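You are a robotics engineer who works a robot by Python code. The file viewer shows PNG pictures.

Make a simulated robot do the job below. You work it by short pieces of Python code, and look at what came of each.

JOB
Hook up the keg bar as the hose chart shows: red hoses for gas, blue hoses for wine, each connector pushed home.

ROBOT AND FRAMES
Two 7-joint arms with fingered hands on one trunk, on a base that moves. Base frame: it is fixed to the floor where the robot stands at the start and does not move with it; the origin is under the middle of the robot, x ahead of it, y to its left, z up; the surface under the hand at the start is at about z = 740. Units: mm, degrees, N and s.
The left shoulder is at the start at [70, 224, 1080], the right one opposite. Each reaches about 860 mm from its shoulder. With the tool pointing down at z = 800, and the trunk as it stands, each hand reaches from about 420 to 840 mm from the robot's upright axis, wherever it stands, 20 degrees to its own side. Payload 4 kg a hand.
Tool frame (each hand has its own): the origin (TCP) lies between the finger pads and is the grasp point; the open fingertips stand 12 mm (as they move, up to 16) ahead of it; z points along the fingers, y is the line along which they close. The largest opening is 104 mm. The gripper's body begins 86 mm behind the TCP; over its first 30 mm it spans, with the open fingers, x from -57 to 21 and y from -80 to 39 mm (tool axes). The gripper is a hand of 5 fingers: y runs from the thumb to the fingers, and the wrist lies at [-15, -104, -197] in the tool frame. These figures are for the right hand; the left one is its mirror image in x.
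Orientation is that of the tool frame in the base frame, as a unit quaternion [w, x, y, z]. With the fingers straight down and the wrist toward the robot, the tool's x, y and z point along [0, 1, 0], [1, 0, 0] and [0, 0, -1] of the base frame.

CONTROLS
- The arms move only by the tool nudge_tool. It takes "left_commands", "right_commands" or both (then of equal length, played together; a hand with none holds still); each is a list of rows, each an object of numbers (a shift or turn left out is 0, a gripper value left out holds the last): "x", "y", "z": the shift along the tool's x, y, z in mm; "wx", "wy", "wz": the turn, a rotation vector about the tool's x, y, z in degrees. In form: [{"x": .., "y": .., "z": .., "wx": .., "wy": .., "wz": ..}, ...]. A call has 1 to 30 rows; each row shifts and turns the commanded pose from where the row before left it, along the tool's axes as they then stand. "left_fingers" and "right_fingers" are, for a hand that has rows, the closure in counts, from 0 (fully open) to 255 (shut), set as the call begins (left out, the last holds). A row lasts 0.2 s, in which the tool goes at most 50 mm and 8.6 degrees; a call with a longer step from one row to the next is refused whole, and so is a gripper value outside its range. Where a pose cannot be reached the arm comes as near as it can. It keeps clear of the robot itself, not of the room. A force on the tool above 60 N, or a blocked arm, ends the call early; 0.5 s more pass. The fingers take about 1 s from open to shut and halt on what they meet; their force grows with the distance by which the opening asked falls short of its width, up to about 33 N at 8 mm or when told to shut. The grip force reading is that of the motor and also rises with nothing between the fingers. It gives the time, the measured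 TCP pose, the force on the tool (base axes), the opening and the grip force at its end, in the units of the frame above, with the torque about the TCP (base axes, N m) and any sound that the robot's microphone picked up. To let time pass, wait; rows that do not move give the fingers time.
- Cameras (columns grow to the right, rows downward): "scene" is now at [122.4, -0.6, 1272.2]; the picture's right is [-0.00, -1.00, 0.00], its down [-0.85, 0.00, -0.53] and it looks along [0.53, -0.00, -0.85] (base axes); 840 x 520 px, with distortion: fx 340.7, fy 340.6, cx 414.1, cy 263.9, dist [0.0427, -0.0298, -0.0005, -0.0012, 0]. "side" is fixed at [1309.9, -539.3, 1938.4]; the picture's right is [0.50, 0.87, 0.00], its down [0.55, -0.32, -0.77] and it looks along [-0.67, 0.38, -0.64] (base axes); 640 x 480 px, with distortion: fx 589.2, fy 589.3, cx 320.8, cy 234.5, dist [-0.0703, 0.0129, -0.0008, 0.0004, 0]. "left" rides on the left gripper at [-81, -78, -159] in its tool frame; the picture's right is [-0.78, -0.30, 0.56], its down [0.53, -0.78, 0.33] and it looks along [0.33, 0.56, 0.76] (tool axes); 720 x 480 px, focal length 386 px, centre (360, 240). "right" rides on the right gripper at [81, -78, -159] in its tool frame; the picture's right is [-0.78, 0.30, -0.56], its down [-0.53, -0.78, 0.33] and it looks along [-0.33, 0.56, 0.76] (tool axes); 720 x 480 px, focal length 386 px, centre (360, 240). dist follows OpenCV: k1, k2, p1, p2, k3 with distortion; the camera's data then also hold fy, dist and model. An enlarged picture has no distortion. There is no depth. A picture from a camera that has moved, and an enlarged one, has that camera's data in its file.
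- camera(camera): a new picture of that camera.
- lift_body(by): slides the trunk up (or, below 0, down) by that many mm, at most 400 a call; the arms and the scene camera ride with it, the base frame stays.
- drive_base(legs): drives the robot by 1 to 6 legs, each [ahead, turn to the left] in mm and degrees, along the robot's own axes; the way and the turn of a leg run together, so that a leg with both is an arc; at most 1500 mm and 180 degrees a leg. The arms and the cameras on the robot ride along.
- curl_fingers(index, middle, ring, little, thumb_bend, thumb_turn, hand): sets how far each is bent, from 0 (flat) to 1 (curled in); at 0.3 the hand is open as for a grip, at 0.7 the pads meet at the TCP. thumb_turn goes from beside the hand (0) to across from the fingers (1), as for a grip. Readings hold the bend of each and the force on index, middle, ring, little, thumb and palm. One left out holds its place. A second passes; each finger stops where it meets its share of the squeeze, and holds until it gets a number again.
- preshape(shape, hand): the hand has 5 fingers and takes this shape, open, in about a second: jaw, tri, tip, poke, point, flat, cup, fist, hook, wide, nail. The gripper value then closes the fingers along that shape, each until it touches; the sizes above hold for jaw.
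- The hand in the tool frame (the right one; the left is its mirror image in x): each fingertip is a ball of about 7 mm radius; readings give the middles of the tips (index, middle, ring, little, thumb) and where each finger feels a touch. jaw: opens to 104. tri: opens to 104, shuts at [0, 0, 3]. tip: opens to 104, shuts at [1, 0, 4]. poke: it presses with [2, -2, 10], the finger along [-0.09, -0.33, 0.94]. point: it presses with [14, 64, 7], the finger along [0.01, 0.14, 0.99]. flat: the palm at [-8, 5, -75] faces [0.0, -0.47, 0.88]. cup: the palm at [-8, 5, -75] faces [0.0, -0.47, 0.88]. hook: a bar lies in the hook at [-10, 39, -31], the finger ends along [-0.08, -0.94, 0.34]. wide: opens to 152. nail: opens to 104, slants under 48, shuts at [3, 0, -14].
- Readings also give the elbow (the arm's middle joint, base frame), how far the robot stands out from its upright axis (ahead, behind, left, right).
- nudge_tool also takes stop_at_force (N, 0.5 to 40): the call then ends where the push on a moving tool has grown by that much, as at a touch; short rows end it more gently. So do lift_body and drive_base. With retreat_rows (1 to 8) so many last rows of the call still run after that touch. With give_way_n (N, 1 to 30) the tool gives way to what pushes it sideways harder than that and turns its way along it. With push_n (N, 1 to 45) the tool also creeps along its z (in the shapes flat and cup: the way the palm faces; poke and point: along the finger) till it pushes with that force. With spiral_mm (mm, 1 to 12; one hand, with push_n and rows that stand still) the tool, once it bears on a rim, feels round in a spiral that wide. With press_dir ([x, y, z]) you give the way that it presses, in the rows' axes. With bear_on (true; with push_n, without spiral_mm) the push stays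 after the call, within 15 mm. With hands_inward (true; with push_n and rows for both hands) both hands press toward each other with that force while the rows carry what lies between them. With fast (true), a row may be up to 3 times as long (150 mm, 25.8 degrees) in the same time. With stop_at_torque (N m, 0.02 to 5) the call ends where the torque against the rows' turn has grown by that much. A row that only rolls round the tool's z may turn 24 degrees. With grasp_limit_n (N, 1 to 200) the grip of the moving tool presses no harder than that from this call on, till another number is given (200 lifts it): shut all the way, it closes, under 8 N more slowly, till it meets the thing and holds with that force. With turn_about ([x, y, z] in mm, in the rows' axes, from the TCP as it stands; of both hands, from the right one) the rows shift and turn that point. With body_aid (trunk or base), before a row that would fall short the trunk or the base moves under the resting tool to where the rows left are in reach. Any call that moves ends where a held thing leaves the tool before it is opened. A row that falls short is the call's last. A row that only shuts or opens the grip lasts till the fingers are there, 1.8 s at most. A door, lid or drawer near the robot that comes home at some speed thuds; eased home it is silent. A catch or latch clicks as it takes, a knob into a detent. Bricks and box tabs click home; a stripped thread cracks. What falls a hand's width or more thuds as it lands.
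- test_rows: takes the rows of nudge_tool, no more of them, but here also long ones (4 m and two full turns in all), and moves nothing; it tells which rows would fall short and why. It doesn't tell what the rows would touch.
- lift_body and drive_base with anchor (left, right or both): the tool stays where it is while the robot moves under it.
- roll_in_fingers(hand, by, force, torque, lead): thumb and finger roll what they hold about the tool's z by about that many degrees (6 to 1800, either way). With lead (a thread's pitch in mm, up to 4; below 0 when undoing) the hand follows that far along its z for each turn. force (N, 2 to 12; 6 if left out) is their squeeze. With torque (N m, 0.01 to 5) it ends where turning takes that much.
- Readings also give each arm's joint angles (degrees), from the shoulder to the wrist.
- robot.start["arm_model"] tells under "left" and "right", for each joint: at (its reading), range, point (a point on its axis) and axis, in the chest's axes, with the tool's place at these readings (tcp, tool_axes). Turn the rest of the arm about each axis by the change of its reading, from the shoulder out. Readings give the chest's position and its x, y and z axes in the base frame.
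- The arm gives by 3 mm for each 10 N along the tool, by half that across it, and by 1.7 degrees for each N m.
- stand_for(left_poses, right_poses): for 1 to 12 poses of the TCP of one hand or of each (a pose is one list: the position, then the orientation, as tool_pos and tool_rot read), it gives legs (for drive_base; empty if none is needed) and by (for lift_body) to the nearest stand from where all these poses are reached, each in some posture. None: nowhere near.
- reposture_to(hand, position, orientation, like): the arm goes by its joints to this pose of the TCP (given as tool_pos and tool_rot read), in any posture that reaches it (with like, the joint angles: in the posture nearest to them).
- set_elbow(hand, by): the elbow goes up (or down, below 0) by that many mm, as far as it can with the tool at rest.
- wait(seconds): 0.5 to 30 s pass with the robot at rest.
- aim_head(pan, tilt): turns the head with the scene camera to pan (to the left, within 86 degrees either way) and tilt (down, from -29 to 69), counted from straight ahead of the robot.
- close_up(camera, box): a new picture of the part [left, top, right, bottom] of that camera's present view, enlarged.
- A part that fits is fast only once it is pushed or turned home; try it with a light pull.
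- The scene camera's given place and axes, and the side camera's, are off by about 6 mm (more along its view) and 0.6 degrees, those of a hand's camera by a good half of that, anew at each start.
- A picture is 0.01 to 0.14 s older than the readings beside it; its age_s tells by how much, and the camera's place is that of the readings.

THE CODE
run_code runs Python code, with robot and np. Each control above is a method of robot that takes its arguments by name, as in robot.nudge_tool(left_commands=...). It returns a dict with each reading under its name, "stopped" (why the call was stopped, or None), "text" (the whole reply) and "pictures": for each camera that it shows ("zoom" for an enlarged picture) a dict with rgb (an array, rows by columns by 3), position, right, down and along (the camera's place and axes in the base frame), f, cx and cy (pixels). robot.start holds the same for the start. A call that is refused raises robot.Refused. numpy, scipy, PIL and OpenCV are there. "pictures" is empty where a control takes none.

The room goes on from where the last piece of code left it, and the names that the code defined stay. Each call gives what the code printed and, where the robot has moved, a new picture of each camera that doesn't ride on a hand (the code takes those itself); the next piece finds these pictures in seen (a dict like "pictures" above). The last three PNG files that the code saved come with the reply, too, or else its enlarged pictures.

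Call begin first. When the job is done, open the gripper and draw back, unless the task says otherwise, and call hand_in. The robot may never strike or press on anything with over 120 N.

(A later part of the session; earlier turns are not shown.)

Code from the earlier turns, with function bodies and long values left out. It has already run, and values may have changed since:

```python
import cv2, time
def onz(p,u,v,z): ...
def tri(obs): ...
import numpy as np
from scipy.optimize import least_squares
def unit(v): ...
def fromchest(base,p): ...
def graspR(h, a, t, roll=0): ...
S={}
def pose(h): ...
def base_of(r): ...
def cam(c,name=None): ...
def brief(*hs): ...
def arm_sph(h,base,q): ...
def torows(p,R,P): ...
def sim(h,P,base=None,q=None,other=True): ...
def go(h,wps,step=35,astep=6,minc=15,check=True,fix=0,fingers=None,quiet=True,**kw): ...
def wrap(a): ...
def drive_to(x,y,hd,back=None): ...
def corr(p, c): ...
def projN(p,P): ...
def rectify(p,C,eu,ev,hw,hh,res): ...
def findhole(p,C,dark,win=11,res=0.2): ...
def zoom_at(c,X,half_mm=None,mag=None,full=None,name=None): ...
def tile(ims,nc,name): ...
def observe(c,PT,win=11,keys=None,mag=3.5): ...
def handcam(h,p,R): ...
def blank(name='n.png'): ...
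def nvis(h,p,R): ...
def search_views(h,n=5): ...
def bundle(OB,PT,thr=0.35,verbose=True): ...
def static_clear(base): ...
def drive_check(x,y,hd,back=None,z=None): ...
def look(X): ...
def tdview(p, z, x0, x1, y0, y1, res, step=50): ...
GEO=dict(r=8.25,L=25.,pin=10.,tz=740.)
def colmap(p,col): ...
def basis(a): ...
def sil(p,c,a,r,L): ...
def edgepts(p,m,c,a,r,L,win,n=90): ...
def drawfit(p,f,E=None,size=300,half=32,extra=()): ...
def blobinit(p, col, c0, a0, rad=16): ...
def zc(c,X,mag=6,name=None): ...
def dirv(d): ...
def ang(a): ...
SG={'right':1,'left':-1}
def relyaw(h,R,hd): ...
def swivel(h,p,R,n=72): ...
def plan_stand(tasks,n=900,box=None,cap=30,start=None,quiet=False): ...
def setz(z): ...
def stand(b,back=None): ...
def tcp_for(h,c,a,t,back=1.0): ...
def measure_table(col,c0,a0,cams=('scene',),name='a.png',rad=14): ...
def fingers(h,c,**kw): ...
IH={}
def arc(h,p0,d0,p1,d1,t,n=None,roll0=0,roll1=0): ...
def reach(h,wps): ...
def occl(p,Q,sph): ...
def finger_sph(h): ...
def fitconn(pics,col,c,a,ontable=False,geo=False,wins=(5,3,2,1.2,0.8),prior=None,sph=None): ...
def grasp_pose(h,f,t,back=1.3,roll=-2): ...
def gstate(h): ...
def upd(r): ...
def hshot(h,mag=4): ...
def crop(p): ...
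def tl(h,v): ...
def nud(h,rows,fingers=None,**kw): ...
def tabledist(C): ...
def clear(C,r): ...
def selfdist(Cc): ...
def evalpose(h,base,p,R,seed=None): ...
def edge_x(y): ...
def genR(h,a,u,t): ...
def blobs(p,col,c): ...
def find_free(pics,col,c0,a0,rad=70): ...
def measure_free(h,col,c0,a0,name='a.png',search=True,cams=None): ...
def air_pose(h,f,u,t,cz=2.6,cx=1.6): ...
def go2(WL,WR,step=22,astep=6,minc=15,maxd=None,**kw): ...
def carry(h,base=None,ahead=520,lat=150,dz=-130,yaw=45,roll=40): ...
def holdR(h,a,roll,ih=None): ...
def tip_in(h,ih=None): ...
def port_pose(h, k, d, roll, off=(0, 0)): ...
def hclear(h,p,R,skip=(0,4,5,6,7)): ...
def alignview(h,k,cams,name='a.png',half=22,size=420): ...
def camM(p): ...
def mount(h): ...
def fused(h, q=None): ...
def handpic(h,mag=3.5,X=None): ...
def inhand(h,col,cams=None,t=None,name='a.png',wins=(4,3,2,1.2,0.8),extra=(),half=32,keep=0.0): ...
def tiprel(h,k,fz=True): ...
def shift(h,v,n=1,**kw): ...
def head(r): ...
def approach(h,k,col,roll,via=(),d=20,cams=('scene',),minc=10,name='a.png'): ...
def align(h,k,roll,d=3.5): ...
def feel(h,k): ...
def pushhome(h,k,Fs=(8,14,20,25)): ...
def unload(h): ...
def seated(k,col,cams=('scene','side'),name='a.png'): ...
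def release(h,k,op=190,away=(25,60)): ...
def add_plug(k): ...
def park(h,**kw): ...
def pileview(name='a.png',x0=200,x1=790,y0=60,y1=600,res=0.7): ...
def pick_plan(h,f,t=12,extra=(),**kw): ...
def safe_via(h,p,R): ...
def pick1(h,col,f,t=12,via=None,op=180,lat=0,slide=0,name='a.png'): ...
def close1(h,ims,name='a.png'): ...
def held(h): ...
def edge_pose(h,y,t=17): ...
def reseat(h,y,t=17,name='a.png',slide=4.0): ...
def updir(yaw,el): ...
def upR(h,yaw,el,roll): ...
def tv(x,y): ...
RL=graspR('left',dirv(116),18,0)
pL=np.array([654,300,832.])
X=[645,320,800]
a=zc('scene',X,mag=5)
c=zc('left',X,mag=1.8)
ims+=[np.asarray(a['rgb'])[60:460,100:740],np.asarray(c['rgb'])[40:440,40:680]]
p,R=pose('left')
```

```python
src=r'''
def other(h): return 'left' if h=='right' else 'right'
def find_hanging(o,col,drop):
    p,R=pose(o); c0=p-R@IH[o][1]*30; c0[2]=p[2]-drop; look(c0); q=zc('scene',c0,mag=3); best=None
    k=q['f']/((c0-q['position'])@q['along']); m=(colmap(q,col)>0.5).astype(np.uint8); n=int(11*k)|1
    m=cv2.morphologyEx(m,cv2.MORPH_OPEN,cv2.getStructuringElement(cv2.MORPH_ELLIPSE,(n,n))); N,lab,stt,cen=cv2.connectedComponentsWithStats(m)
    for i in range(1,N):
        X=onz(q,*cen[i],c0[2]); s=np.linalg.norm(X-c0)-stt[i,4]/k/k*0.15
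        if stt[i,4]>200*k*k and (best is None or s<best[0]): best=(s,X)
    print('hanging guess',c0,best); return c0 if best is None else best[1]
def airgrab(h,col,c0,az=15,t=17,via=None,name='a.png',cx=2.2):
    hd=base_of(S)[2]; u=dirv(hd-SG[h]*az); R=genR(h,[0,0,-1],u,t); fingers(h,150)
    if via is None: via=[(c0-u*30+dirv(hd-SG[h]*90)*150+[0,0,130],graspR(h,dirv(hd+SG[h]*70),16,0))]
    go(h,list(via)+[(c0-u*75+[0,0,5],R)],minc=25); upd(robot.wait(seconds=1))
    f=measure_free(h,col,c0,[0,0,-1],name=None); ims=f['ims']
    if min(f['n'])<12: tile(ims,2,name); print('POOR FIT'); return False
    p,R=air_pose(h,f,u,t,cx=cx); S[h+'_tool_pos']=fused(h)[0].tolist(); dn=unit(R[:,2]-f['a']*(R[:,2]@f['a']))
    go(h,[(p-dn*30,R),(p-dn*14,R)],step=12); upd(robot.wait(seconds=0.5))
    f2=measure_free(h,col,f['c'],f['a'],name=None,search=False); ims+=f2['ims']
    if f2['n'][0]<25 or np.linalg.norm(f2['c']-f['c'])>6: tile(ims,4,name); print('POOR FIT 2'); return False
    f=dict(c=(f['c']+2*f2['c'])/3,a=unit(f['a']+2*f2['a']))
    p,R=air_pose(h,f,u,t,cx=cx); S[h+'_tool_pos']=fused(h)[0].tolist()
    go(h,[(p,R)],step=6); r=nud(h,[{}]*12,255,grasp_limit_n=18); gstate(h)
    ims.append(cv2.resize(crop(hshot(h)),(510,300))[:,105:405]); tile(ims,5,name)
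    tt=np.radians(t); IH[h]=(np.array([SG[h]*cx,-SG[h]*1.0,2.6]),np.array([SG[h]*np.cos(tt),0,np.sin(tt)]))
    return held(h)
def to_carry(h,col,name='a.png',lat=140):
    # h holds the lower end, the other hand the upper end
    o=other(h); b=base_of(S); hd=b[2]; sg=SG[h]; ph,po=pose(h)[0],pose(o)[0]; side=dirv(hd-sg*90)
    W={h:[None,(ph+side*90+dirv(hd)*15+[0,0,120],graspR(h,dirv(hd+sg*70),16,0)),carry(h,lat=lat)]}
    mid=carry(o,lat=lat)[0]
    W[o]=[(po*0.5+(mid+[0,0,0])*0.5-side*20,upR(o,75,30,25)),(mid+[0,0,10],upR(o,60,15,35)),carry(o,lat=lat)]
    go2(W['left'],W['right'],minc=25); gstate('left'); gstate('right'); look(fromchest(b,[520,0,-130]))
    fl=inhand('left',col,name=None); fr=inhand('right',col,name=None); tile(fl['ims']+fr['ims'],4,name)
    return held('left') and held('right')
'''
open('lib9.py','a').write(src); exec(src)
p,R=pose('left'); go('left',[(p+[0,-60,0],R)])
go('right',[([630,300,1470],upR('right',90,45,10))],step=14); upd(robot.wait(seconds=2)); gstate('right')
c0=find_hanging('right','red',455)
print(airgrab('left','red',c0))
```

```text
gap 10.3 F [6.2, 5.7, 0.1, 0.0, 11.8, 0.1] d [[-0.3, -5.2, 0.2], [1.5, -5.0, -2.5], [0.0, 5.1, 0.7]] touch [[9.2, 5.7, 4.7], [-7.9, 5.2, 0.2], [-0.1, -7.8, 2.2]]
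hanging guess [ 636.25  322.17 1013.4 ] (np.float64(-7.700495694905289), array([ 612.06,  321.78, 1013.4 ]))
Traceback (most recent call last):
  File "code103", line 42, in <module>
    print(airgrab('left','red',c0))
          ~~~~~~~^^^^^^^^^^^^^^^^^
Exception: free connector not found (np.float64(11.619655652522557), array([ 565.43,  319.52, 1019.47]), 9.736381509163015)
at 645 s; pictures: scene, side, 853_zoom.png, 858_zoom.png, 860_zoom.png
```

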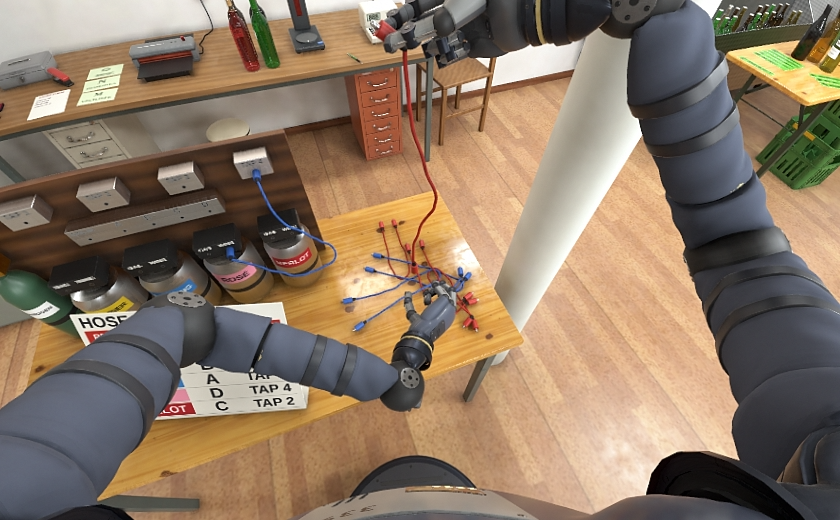

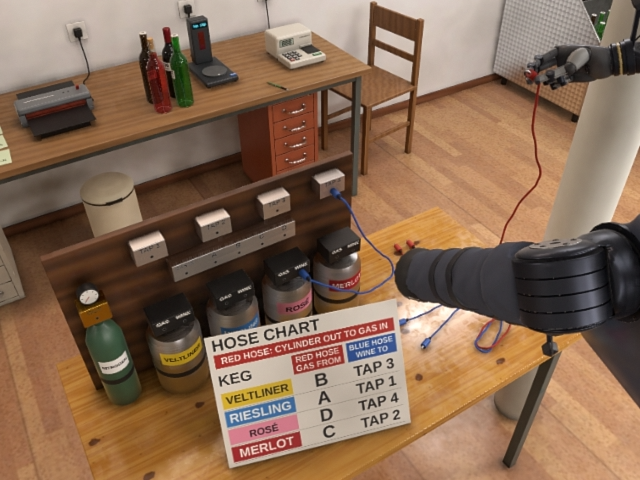

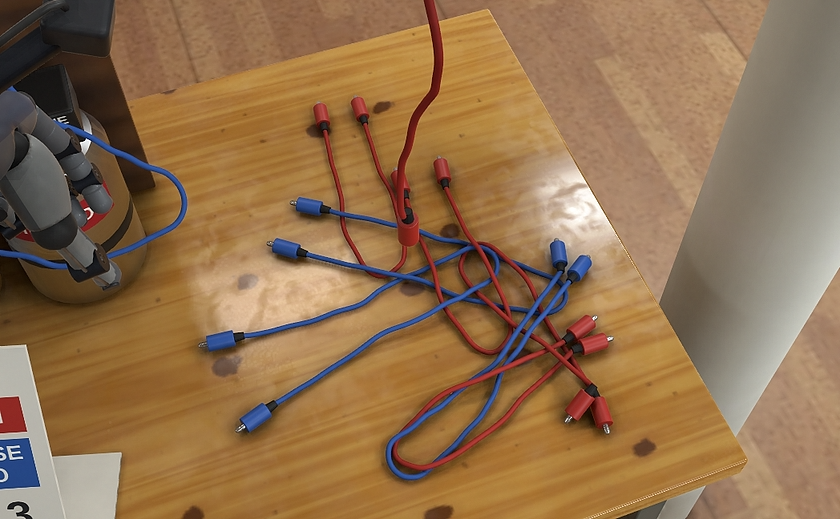

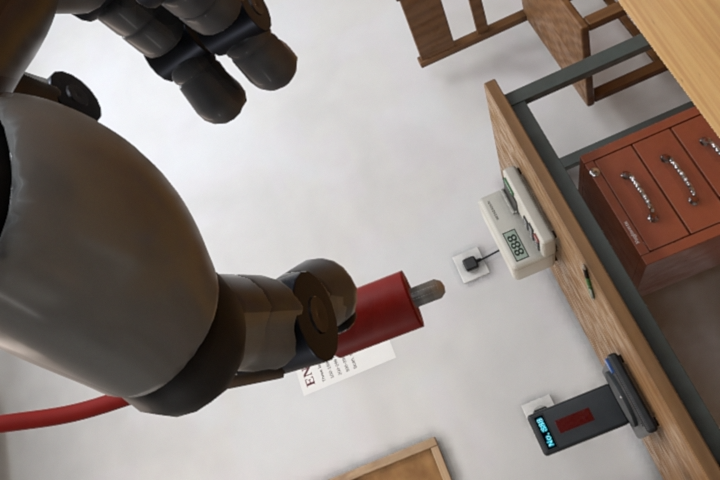

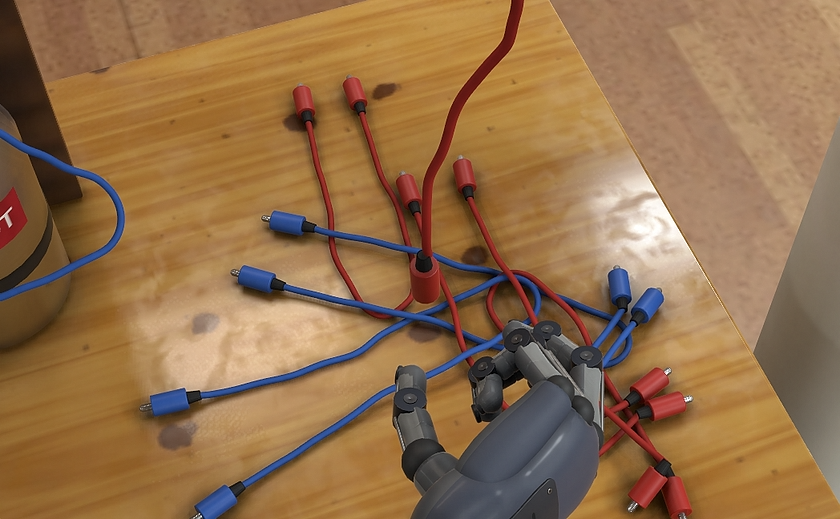

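```python
p,R=pose('left'); go('left',[(p-R[:,1]*22,R)])
ps=zc('scene',c0,mag=4); pl=zc('left',c0,mag=2)
tile([np.repeat((colmap(ps,'red')*255).astype(np.uint8)[20:500,100:740,None],3,2),np.repeat((colmap(pl,'red')*255).astype(np.uint8)[:,40:680,None],3,2)],2,'a.png')
print(blobs(ps,'red',c0),blobs(pl,'red',c0)); im=np.asarray(ps['rgb']); print(im[285,425],im[275,420],im[292,430],im[330,600],im[100,600])
```

```text
[array([354.3,  90.2]), array([303.63,  98.52]), array([464.32, 172.71]), array([408.04, 188.62]), array([400.38, 297.92]), array([660.11, 394.81]), array([661.16, 490.98])] [array([352.62, 276.65])]
[130  85  37] [115  81  39] [140  97  47] [127  97  71] [188 148  88]
at 649 s; pictures: scene, side, a.png
```

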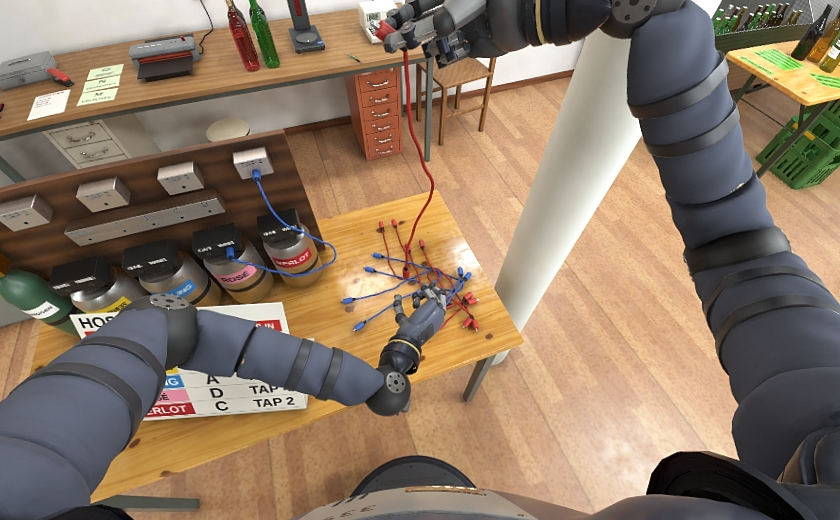

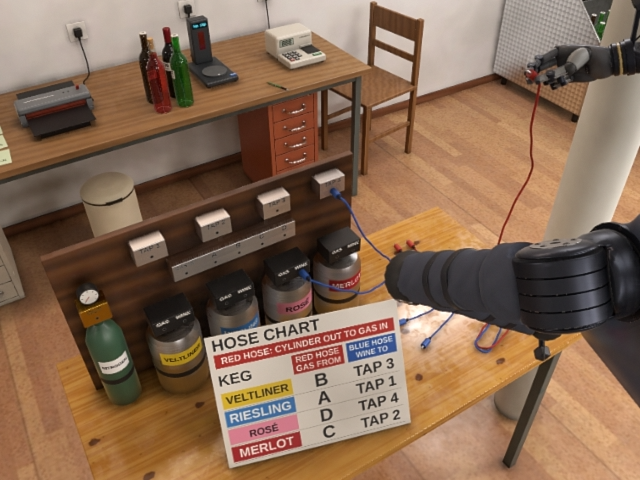

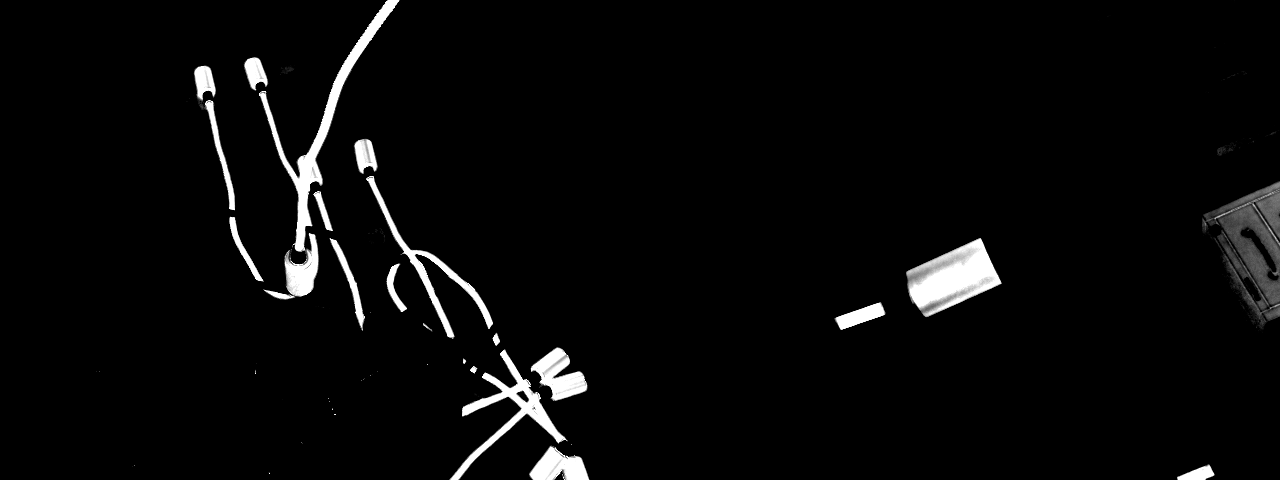

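```python
src=r'''
def settle(h,col,c0,tol=0.8,n=14):
    last=[]
    for i in range(n):
        q=corr(cam(h),h); B=blobs(q,col,np.array(c0,float)); u0=projN(q,c0)
        if B:
            u=min(B,key=lambda b:np.linalg.norm(b-u0)); last.append(u*((c0-q['position'])@q['along'])/q['f'])
            if len(last)>=3 and np.ptp(np.array(last[-3:]),axis=0).max()<tol: print('settled after',i); return True
        upd(robot.wait(seconds=0.9 if i%2 else 1.6))
    print('not settled',np.array(last[-5:]).round(1).tolist()); return False
def airgrab(h,col,c0,az=15,t=17,via=None,name='a.png',cx=2.2):
    hd=base_of(S)[2]; u=dirv(hd-SG[h]*az); R=genR(h,[0,0,-1],u,t); fingers(h,150)
    if via is None: via=[(c0-u*30+dirv(hd-SG[h]*90)*150+[0,0,130],graspR(h,dirv(hd+SG[h]*70),16,0))]
    go(h,list(via)+[(c0-u*75-R[:,1]*22+[0,0,5],R)],minc=25); settle(h,col,c0)
    f=measure_free(h,col,c0,[0,0,-1],name=None); ims=f['ims']
    if min(f['n'])<12: tile(ims,2,name); print('POOR FIT'); return False
    p,R=air_pose(h,f,u,t,cx=cx); S[h+'_tool_pos']=fused(h)[0].tolist(); dn=unit(R[:,2]-f['a']*(R[:,2]@f['a']))
    go(h,[(p-dn*35,R),(p-dn*14,R)],step=12); settle(h,col,f['c'],n=8)
    f2=measure_free(h,col,f['c'],f['a'],name=None,search=False); ims+=f2['ims']
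    if f2['n'][0]<25 or np.linalg.norm(f2['c']-f['c'])>6: tile(ims,4,name); print('POOR FIT 2'); return False
    f=dict(c=(f['c']+2*f2['c'])/3,a=unit(f['a']+2*f2['a']))
    p,R=air_pose(h,f,u,t,cx=cx); S[h+'_tool_pos']=fused(h)[0].tolist()
    go(h,[(p,R)],step=6); r=nud(h,[{}]*12,255,grasp_limit_n=18); gstate(h)
    ims.append(crop(hshot(h))[:,(0 if h=='left' else 110):][:,:300]); tile(ims,5,name)
    tt=np.radians(t); IH[h]=(np.array([SG[h]*cx,-SG[h]*1.0,2.6]),np.array([SG[h]*np.cos(tt),0,np.sin(tt)]))
    return held(h)
'''
open('lib9.py','a').write(src); exec(src)
print(airgrab('left','red',c0,via=[])); gstate('right')
```

```text
settled after 2
free [ 634.02  304.51 1018.16] [ 0.25 -0.14 -0.96] [51, 63] 0.17
settled after 2
free [ 632.67  304.75 1016.23] [ 0.36 -0.13 -0.92] [74, 53] 0.16
   gap 0.1 F [0.7, 0.0, 0.1, 0.0, 0.0, 0.1] d [[-2.1, 3.0, -14.2], None, None] touch [[-10.0, 10.6, -11.4], None, None]
False
   gap 10.2 F [6.8, 5.4, 0.1, 0.0, 11.7, 0.1] d [[-0.4, -3.2, 0.7], [1.9, -5.5, -1.9], [1.6, 4.7, -1.6]] touch [[7.7, 7.1, 5.0], [-7.3, 4.2, 1.0], [0.7, -8.8, 2.2]]
at 668 s; pictures: scene, side, a.png
```

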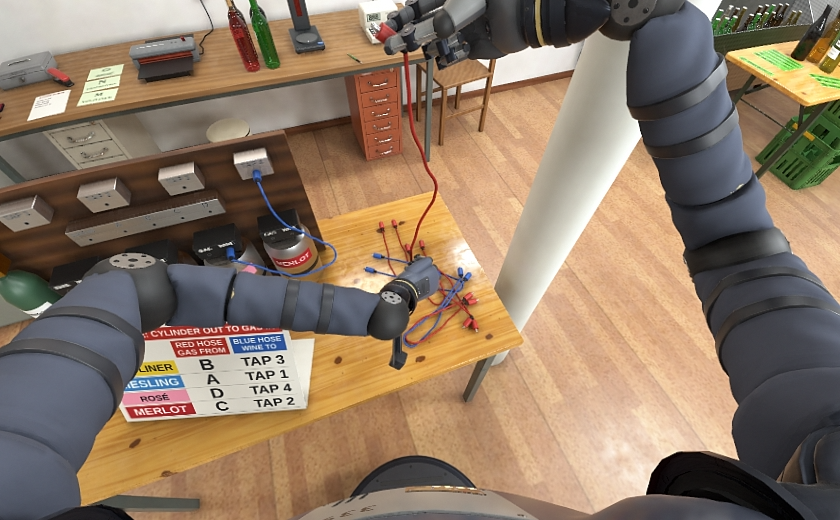

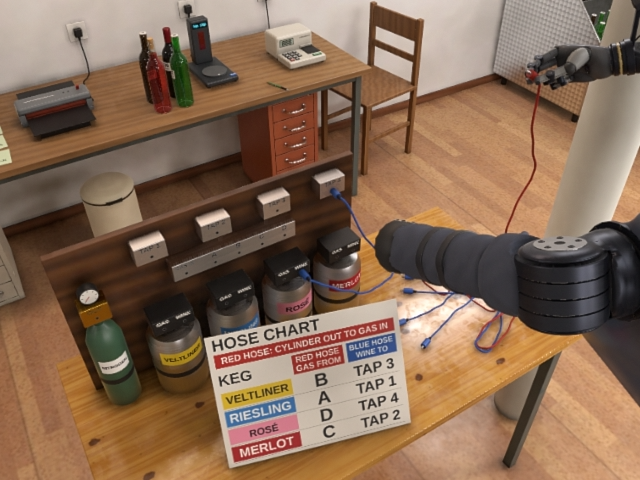

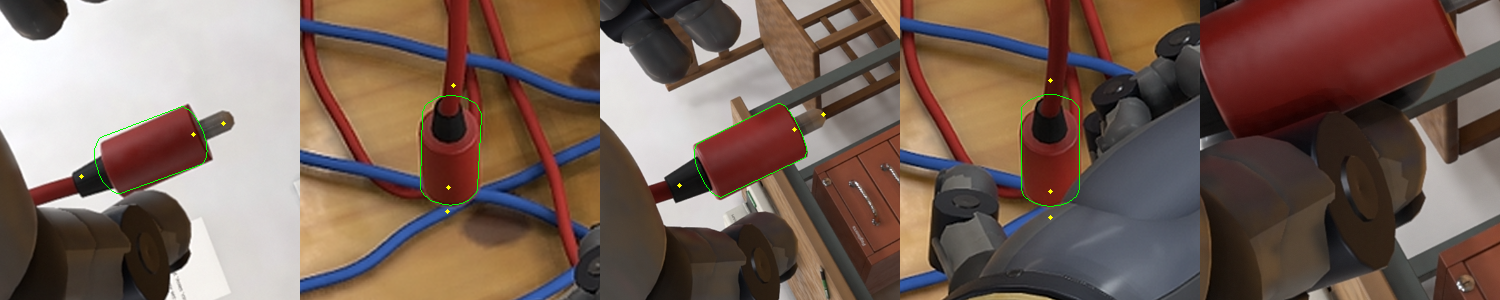

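```python
src=r'''
def fit1(pics,ms,c,a,ontable,wins,prior,sph,c00,a00):
    r,L=GEO['r'],GEO['L']
    for win in wins:
        E=[edgepts(p,m,c,a,r,L,win) for p,m in zip(pics,ms)]; e1,e2=basis(a)
        bs=(np.array([c-a*s for s in (L/2+3,L/2+7,L/2+11,L/2+16)]),np.array([5.3,5.0,5.0,5.0]),c)
        E=[(Q[~occl(p,Q,bs)],k) for p,(Q,k) in zip(pics,E)]
        if sph is not None: E=[(Q[~occl(p,Q,(sph[0],sph[1],c))],k) for p,(Q,k) in zip(pics,E)]
        if sum(len(e[0]) for e in E)<5: return dict(c=c,a=a,r=r,L=L,n=[len(e[0]) for e in E],rms=9,E=E,score=-99)
        def un(x): return c+x[:3],unit(a+x[3]*e1/12+x[4]*e2/12)
        def raw(cc,aa):
            out=[]
            for p,(Q,k) in zip(pics,E):
                if len(Q)==0: continue
                _,eq=sil(p,cc,aa,r,L); out.append((Q@eq[:,:2].T+eq[:,2]).max(1)/k)
            return np.concatenate(out)
        def pri(cc,aa):
            pr=list((cc-c00)*0.03)+list((aa-a00)*0.3)
            if ontable: pr+=[(cc[2]-GEO['tz']-r)*5,aa[2]*60]
            if prior: pr+=list(prior(cc,aa))
            return np.array(pr)
        def res(x):
            cc,aa=un(x); out=raw(cc,aa); s=max(0.2,win/5)*np.where(out<0,0.8,1.2); out=np.sign(out)*np.sqrt(np.log1p((out/s)**2))*s
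            return np.r_[out,pri(cc,aa)]
        s=least_squares(res,np.zeros(5),max_nfev=15); c,a=un(s.x)
    o=raw(c,a); score=np.exp(-(o/0.35)**2).sum()-(pri(c,a)**2).sum()*8
    return dict(c=c,a=a,r=r,L=L,n=[len(e[0]) for e in E],rms=round(float(np.sqrt((o**2).mean())),2),E=E,score=round(float(score),1))
def fitconn(pics,col,c,a,ontable=False,geo=False,wins=(5,3,2,1.2,0.8),prior=None,sph=None,multi=True):
    ms=[cv2.GaussianBlur(colmap(p,col),(0,0),0.8) for p in pics]; c=np.array(c,float); a=unit(a)
    best=fit1(pics,ms,c,a,ontable,wins,prior,sph,c,a)
    if multi and not ontable:
        b0=best; e1,e2=basis(a); v=unit(b0['c']-pics[0]['position']); v=unit(v-a*(v@a))
        for a1,c1 in ((a,b0['c']),(unit(b0['a']+v*0.16),b0['c']),(unit(b0['a']-v*0.16),b0['c']),(b0['a'],b0['c']+v*1.5),(b0['a'],b0['c']-v*1.5)):
            f=fit1(pics,ms,c1,a1,ontable,(1.6,1.0,0.8),prior,sph,c,a)
            if f['score']>best['score']: best=f
    return best
'''
open('lib9.py','a').write(src); exec(src)
nud('left',[{}]*3,140); p,R=pose('left'); hd=base_of(S)[2]; u=dirv(hd+15)
go('left',[(p-u*45,R)],step=10); settle('left','red',np.array([633,305,1016.]))
t0=time.time(); f=measure_free('left','red',np.array([633,305,1016.]),[0,0,-1]); print(f['score'],time.time()-t0)
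```

```text
settled after 3
free [ 625.73  308.51 1015.28] [ 0.17 -0.17 -0.97] [17, 50] 0.49
42.8 5.724738121032715
at 675 s; pictures: scene, side, a.png
```

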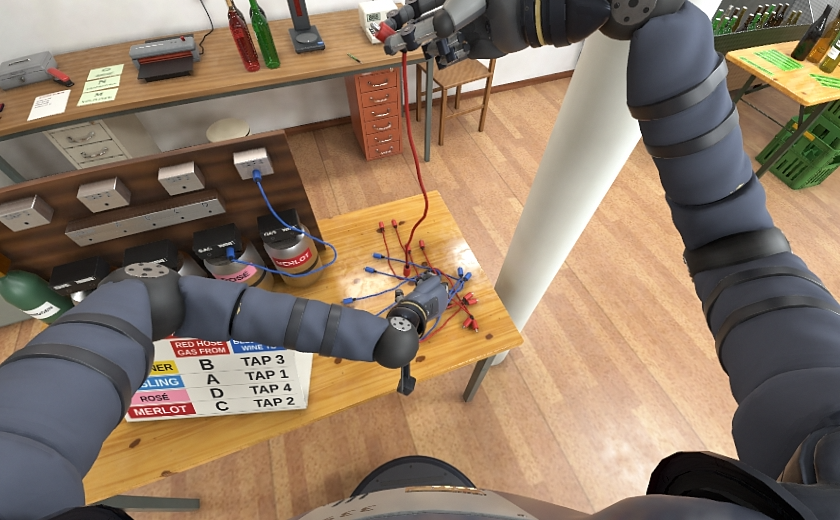

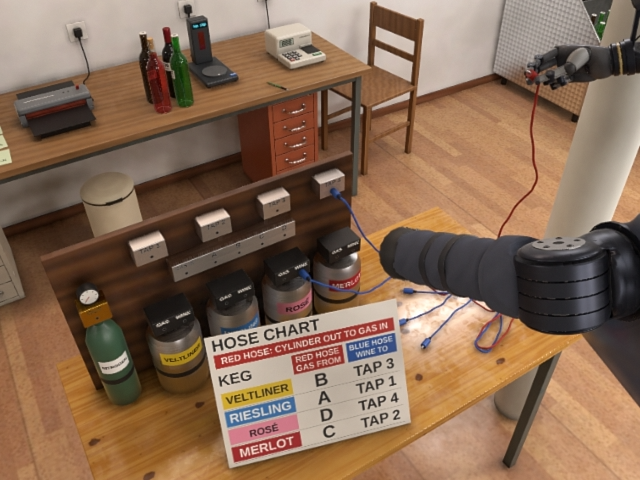

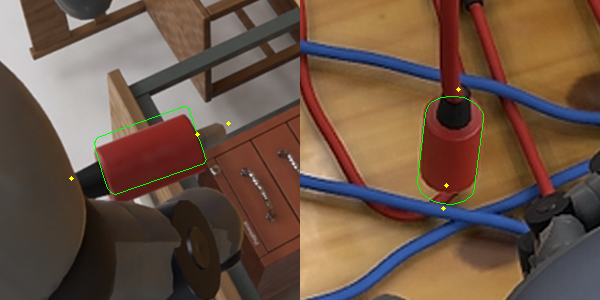

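```python
import glob
def src(n):
    # last definition in lib files
    import re
    best=None
    for f in sorted(glob.glob('/workdir/runs/start0/lib*.py')):
        t=open(f).read()
        for m in re.finditer(r'^def '+n+r'\(.*?(?=^\S|\Z)',t,flags=re.S|re.M):
            pass
        lines=t.split('\n')
        for i,l in enumerate(lines):
            if l.startswith('def '+n+'('):
                j=i+1
                while j<len(lines) and (lines[j].startswith(' ') or lines[j]==''): j+=1
                best=(f,'\n'.join(lines[i:j]).rstrip())
    return best
for n in ['fitconn','drawfit','measure_table','measure_free','air_pose','settle','inhand','find_hanging','airgrab','to_carry','upR','pick1','pick_plan','pileview','reseat']:
    s=src(n); print(s[1] if s else 'NO '+n); print()
```

```text
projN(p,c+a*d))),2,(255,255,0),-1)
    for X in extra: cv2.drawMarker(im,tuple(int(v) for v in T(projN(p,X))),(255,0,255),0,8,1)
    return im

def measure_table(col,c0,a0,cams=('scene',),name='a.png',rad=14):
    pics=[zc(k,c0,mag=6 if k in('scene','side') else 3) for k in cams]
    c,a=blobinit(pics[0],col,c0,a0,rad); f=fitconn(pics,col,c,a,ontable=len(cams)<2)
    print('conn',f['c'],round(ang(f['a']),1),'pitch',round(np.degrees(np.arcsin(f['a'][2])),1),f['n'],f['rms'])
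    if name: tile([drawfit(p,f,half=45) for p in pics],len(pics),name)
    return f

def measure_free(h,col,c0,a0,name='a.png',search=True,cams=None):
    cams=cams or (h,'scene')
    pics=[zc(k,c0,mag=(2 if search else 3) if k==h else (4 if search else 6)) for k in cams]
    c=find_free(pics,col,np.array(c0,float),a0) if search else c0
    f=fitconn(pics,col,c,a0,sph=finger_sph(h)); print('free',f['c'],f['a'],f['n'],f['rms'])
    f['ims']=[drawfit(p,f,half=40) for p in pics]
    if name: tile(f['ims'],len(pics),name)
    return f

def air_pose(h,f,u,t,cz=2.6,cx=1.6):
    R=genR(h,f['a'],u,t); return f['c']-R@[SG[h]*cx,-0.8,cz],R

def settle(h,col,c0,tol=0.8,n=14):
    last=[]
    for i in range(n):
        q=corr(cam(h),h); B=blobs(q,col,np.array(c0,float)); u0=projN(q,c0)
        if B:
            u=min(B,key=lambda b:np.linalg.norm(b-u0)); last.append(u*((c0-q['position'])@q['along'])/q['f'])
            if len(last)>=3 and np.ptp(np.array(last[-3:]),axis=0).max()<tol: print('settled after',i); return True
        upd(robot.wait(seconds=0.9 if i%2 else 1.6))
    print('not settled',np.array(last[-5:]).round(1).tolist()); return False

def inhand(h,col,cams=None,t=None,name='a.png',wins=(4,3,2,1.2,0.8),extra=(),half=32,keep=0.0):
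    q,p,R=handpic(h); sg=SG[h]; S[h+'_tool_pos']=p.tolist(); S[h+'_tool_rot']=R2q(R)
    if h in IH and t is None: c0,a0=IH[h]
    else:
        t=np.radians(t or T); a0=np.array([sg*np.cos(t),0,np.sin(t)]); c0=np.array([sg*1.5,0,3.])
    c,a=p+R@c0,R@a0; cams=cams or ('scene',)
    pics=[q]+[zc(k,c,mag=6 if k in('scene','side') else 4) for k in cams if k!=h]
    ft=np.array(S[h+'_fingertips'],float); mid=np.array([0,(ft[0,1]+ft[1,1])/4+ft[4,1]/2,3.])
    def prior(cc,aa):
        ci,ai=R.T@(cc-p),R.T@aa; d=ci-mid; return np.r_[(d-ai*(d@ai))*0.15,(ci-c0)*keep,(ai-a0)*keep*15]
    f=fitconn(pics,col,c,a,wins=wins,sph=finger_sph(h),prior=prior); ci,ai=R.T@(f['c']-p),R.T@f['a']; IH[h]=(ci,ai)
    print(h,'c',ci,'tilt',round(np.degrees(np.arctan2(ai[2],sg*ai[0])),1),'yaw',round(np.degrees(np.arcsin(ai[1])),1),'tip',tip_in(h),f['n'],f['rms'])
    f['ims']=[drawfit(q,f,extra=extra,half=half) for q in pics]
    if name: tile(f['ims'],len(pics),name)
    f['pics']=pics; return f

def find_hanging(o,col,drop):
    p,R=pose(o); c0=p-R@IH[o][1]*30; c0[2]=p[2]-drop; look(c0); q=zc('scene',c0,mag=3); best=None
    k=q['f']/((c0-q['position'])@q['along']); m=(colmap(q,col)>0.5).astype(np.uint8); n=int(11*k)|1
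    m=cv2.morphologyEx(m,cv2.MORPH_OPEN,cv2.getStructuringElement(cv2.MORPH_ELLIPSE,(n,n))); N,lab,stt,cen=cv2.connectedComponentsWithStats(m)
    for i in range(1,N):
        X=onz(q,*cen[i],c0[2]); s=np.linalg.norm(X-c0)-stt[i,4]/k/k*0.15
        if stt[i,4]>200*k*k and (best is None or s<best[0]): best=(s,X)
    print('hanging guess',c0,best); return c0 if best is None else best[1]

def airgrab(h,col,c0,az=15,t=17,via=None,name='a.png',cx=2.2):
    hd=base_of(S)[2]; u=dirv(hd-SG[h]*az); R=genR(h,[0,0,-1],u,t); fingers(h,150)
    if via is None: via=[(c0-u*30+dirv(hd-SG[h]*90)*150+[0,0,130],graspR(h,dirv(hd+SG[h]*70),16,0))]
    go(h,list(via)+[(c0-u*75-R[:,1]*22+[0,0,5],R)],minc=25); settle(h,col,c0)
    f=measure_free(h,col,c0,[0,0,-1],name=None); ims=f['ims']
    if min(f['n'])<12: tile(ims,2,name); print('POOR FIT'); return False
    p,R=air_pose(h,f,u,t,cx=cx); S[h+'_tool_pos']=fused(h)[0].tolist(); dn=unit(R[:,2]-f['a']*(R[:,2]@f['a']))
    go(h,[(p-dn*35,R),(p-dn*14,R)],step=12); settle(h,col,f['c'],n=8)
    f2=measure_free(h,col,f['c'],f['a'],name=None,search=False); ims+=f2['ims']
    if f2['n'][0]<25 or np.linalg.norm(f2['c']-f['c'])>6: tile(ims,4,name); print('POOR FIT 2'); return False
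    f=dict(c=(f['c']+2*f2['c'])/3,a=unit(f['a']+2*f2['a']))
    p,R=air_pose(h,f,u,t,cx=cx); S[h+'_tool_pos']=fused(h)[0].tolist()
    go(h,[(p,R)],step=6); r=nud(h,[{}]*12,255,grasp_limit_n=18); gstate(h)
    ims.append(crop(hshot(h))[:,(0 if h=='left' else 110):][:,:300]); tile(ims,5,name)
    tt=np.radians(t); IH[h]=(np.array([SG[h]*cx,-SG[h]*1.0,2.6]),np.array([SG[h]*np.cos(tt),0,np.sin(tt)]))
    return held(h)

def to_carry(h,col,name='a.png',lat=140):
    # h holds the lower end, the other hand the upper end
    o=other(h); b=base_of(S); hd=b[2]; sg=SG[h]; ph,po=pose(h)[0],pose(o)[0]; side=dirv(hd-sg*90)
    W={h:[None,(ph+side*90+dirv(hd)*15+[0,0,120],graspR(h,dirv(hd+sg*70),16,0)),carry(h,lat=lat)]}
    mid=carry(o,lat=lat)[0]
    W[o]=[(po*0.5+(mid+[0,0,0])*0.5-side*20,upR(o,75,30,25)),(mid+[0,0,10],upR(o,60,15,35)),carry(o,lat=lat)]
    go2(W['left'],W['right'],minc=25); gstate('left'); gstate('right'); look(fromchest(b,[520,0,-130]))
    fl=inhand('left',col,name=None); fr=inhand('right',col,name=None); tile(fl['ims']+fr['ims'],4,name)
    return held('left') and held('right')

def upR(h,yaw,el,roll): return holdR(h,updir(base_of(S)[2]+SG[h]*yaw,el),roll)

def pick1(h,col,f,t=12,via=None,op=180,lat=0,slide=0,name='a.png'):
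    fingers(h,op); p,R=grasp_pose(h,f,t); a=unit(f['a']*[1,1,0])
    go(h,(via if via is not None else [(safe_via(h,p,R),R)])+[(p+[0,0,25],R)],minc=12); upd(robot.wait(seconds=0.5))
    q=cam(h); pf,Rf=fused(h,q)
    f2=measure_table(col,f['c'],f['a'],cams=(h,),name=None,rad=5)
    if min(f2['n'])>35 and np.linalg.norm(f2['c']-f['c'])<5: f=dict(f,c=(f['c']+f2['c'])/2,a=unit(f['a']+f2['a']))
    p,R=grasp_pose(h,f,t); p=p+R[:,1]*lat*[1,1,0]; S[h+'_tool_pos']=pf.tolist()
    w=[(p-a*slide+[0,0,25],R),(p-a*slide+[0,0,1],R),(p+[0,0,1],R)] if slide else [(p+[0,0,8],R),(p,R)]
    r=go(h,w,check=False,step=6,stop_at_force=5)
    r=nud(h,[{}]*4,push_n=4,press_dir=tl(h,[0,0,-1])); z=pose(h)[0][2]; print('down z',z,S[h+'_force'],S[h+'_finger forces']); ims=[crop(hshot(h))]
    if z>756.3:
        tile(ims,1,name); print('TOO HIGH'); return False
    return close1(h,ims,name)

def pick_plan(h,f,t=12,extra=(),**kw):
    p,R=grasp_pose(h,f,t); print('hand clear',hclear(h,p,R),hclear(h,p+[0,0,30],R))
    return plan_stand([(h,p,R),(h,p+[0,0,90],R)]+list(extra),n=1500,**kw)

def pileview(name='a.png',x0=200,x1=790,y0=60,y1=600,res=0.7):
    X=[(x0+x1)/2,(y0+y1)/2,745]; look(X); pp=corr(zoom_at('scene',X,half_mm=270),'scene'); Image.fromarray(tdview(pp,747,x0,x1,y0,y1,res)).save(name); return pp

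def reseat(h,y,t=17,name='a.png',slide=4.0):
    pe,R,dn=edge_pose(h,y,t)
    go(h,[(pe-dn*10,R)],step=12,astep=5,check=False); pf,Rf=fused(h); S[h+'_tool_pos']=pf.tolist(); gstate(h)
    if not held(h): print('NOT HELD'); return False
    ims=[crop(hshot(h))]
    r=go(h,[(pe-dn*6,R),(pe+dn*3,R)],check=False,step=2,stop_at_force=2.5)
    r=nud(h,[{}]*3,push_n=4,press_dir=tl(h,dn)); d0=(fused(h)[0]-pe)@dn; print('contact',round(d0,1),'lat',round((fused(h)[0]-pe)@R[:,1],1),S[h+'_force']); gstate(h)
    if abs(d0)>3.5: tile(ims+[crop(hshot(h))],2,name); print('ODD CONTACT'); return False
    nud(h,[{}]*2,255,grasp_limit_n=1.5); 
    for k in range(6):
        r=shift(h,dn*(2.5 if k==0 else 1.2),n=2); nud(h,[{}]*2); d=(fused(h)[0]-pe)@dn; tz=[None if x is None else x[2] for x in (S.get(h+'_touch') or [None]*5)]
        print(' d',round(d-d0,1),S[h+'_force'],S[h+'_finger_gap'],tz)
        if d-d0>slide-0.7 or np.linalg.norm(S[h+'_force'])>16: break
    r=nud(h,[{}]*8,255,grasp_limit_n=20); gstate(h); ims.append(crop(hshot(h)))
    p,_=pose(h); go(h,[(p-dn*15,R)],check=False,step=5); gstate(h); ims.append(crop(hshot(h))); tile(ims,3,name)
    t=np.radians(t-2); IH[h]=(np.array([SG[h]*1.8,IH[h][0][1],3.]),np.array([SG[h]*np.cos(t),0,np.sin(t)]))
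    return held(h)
at 675 s; pictures: none, as the robot has not moved
```

```python
for n in ['approach','align','alignview','feel','pushhome','release','seated','add_plug','park','carry','port_pose','plan_stand','stand','hclear','graspR','genR','holdR','updir','dirv','tiprel','fused','gstate','held','go','go2','repost','evalpose']:
    s=src(n); print(s[1] if s else 'NO '+n); print()
```

```text
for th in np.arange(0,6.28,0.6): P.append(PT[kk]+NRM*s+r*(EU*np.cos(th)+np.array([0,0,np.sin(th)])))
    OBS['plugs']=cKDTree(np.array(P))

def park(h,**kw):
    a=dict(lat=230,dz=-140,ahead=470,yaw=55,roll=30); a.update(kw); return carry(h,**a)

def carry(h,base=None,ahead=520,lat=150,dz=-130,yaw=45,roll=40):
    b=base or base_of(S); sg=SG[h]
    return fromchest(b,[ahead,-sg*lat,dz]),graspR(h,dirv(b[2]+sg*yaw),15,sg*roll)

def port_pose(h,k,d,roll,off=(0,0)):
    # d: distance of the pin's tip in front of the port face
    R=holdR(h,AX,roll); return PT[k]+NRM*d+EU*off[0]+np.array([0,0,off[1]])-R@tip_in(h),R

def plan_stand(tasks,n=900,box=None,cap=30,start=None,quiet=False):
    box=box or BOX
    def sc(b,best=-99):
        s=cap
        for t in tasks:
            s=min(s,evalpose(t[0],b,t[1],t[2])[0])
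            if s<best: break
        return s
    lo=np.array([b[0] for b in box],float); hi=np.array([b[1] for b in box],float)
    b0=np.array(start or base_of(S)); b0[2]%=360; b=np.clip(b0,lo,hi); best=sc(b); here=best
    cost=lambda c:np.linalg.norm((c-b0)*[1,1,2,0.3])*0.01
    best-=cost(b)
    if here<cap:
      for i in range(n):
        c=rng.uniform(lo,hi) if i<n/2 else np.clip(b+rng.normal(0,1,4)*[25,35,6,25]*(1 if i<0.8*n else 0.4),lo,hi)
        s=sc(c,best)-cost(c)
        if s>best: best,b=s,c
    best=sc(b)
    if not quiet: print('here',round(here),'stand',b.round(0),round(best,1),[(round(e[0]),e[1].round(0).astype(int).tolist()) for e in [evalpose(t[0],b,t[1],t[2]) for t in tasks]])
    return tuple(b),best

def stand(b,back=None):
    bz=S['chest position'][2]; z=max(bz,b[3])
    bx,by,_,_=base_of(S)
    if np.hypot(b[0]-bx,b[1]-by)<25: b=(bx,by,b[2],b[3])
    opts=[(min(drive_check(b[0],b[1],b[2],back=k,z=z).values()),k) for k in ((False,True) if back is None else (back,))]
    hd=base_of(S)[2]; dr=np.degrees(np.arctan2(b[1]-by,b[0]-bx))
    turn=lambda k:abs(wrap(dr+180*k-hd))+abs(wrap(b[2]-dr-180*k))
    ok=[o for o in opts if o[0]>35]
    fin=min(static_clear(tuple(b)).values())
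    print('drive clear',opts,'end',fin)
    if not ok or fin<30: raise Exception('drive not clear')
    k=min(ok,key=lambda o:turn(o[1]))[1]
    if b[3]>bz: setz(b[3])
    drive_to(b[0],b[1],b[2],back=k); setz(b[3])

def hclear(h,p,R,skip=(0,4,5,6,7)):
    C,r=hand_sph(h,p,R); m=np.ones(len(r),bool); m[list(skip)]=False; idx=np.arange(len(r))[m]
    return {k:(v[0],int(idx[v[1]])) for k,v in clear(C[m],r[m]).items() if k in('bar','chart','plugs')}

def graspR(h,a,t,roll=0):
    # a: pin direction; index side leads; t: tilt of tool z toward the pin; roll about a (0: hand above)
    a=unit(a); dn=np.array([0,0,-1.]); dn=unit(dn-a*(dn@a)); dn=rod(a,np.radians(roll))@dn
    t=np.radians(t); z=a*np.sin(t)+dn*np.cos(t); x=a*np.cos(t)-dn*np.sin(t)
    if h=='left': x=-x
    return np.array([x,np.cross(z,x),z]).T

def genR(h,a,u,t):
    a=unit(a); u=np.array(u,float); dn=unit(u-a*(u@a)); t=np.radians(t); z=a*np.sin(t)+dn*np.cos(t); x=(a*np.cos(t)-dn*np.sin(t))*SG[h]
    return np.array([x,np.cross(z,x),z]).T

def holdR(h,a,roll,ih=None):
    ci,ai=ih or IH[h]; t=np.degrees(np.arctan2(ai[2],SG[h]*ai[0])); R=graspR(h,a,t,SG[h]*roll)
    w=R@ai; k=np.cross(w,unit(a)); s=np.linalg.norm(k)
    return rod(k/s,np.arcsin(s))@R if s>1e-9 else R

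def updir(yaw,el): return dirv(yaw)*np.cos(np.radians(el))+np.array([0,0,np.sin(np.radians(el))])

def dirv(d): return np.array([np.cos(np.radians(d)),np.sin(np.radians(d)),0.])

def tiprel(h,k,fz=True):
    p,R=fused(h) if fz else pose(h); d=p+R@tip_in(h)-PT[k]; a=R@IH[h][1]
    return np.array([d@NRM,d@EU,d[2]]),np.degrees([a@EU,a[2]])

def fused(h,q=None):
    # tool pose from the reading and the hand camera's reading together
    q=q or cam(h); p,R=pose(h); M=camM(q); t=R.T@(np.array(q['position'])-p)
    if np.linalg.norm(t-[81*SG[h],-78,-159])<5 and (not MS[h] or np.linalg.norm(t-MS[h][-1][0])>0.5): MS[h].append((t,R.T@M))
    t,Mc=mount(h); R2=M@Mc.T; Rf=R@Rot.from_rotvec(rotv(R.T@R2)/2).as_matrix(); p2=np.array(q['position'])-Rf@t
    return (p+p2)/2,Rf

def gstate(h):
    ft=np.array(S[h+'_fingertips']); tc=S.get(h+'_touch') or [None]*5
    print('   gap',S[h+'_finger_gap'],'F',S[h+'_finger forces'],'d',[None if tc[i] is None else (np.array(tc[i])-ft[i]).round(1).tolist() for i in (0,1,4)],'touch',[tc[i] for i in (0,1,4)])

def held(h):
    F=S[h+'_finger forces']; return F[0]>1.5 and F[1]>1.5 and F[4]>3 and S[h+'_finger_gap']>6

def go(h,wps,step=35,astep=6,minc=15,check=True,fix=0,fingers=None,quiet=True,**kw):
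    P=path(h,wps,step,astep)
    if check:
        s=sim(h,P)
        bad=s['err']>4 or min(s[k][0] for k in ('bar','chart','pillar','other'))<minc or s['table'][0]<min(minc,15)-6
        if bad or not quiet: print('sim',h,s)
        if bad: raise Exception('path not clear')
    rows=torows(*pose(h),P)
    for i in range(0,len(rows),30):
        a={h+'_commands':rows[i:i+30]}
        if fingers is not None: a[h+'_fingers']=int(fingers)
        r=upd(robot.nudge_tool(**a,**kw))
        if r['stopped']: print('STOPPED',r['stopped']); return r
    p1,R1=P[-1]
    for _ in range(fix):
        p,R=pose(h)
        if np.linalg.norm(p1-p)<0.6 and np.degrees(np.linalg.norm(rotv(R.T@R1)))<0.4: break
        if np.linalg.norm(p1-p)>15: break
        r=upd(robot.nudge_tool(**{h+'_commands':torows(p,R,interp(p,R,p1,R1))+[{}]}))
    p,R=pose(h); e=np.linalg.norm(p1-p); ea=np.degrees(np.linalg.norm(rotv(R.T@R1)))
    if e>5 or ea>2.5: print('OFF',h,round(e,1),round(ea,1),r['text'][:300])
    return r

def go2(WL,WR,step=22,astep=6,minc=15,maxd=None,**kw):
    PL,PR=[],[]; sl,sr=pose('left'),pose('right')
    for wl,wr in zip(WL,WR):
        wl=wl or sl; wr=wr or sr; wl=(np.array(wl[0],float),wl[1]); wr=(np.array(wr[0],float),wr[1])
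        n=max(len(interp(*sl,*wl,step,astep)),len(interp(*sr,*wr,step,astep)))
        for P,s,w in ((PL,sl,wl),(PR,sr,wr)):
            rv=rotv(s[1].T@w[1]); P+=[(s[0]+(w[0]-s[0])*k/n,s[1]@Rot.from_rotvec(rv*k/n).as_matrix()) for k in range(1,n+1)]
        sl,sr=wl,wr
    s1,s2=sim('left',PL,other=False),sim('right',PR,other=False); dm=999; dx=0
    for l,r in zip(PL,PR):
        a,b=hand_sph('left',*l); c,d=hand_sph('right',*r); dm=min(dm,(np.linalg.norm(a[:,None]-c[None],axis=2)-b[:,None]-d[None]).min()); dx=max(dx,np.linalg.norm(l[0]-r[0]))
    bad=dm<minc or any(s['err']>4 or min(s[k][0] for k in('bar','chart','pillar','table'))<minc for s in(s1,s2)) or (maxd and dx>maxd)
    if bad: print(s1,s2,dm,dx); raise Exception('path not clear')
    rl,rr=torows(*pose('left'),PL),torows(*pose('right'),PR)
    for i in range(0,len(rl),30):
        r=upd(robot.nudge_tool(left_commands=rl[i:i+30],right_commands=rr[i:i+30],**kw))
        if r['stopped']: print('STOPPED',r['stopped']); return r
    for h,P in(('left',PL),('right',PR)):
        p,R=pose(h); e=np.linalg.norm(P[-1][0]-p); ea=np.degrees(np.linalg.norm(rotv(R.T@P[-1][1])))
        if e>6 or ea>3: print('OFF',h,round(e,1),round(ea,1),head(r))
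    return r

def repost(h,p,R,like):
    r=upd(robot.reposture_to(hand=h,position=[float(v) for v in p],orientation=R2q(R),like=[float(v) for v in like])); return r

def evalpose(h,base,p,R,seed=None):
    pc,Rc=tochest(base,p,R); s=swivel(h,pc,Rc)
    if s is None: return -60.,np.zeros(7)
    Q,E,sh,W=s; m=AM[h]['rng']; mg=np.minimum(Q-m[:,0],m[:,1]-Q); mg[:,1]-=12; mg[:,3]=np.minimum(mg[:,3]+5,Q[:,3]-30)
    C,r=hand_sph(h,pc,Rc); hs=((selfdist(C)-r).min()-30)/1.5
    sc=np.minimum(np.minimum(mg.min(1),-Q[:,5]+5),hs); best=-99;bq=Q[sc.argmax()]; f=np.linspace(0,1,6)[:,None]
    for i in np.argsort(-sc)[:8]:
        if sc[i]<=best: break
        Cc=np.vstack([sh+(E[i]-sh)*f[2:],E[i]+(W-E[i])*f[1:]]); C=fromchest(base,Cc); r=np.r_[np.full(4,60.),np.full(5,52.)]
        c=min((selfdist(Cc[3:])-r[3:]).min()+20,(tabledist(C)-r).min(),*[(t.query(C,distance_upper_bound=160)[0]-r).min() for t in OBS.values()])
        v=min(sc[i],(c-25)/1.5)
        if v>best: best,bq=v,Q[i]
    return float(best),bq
at 675 s; pictures: none, as the robot has not moved
```

```python
for n in ['approach','align','alignview','feel','pushhome','release','seated','add_plug','close1','grasp_pose']:
    s=src(n); print(s[1] if s else 'NO '+n); print()
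```

```text
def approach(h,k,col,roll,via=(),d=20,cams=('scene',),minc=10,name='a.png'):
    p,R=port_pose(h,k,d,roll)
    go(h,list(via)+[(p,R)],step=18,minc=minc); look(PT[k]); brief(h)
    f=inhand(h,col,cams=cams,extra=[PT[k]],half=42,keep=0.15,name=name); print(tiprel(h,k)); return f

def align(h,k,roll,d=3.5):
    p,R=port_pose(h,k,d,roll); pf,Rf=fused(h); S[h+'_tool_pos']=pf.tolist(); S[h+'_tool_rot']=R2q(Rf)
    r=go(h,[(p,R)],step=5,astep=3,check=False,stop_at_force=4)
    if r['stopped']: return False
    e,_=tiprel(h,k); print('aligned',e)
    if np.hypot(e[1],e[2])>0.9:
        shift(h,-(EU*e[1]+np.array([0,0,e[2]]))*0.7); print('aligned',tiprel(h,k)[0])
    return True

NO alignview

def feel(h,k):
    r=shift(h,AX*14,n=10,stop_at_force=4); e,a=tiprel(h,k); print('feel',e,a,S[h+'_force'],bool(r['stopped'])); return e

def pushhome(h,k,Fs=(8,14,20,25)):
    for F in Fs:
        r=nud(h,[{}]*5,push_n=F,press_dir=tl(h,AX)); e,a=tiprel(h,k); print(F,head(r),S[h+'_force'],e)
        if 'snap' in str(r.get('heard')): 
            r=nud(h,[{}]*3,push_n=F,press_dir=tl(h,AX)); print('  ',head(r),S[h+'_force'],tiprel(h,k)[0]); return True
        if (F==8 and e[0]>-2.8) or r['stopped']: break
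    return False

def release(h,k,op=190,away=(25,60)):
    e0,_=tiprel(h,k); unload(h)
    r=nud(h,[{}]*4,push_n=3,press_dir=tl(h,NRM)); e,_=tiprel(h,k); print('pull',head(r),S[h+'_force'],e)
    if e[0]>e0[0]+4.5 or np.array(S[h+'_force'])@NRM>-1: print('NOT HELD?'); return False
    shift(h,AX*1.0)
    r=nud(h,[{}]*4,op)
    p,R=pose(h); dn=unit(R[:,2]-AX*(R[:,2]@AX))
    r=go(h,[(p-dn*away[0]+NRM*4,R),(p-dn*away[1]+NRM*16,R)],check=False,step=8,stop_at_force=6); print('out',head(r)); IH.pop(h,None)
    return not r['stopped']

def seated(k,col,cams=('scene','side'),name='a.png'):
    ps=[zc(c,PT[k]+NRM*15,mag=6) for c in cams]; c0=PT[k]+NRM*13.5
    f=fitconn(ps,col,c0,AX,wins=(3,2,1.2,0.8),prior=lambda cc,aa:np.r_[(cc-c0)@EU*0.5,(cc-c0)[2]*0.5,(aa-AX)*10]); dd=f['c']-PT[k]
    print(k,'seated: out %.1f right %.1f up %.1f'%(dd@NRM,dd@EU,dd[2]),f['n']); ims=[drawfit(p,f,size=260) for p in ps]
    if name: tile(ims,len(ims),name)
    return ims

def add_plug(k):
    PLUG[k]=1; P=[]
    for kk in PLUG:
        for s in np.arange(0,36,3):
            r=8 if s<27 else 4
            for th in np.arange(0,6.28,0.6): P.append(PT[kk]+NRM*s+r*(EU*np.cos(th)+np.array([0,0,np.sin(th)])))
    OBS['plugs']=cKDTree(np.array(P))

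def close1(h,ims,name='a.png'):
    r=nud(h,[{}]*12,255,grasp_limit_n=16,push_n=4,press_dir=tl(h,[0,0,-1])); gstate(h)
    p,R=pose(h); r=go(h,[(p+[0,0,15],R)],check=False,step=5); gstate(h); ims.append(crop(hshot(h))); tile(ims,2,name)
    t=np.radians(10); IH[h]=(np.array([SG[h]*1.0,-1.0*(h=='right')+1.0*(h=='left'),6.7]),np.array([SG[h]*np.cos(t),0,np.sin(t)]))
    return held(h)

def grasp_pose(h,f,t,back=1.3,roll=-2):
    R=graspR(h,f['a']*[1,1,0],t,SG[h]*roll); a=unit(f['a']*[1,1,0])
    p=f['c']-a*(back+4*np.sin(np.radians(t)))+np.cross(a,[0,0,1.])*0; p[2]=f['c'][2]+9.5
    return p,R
at 675 s; pictures: none, as the robot has not moved
```

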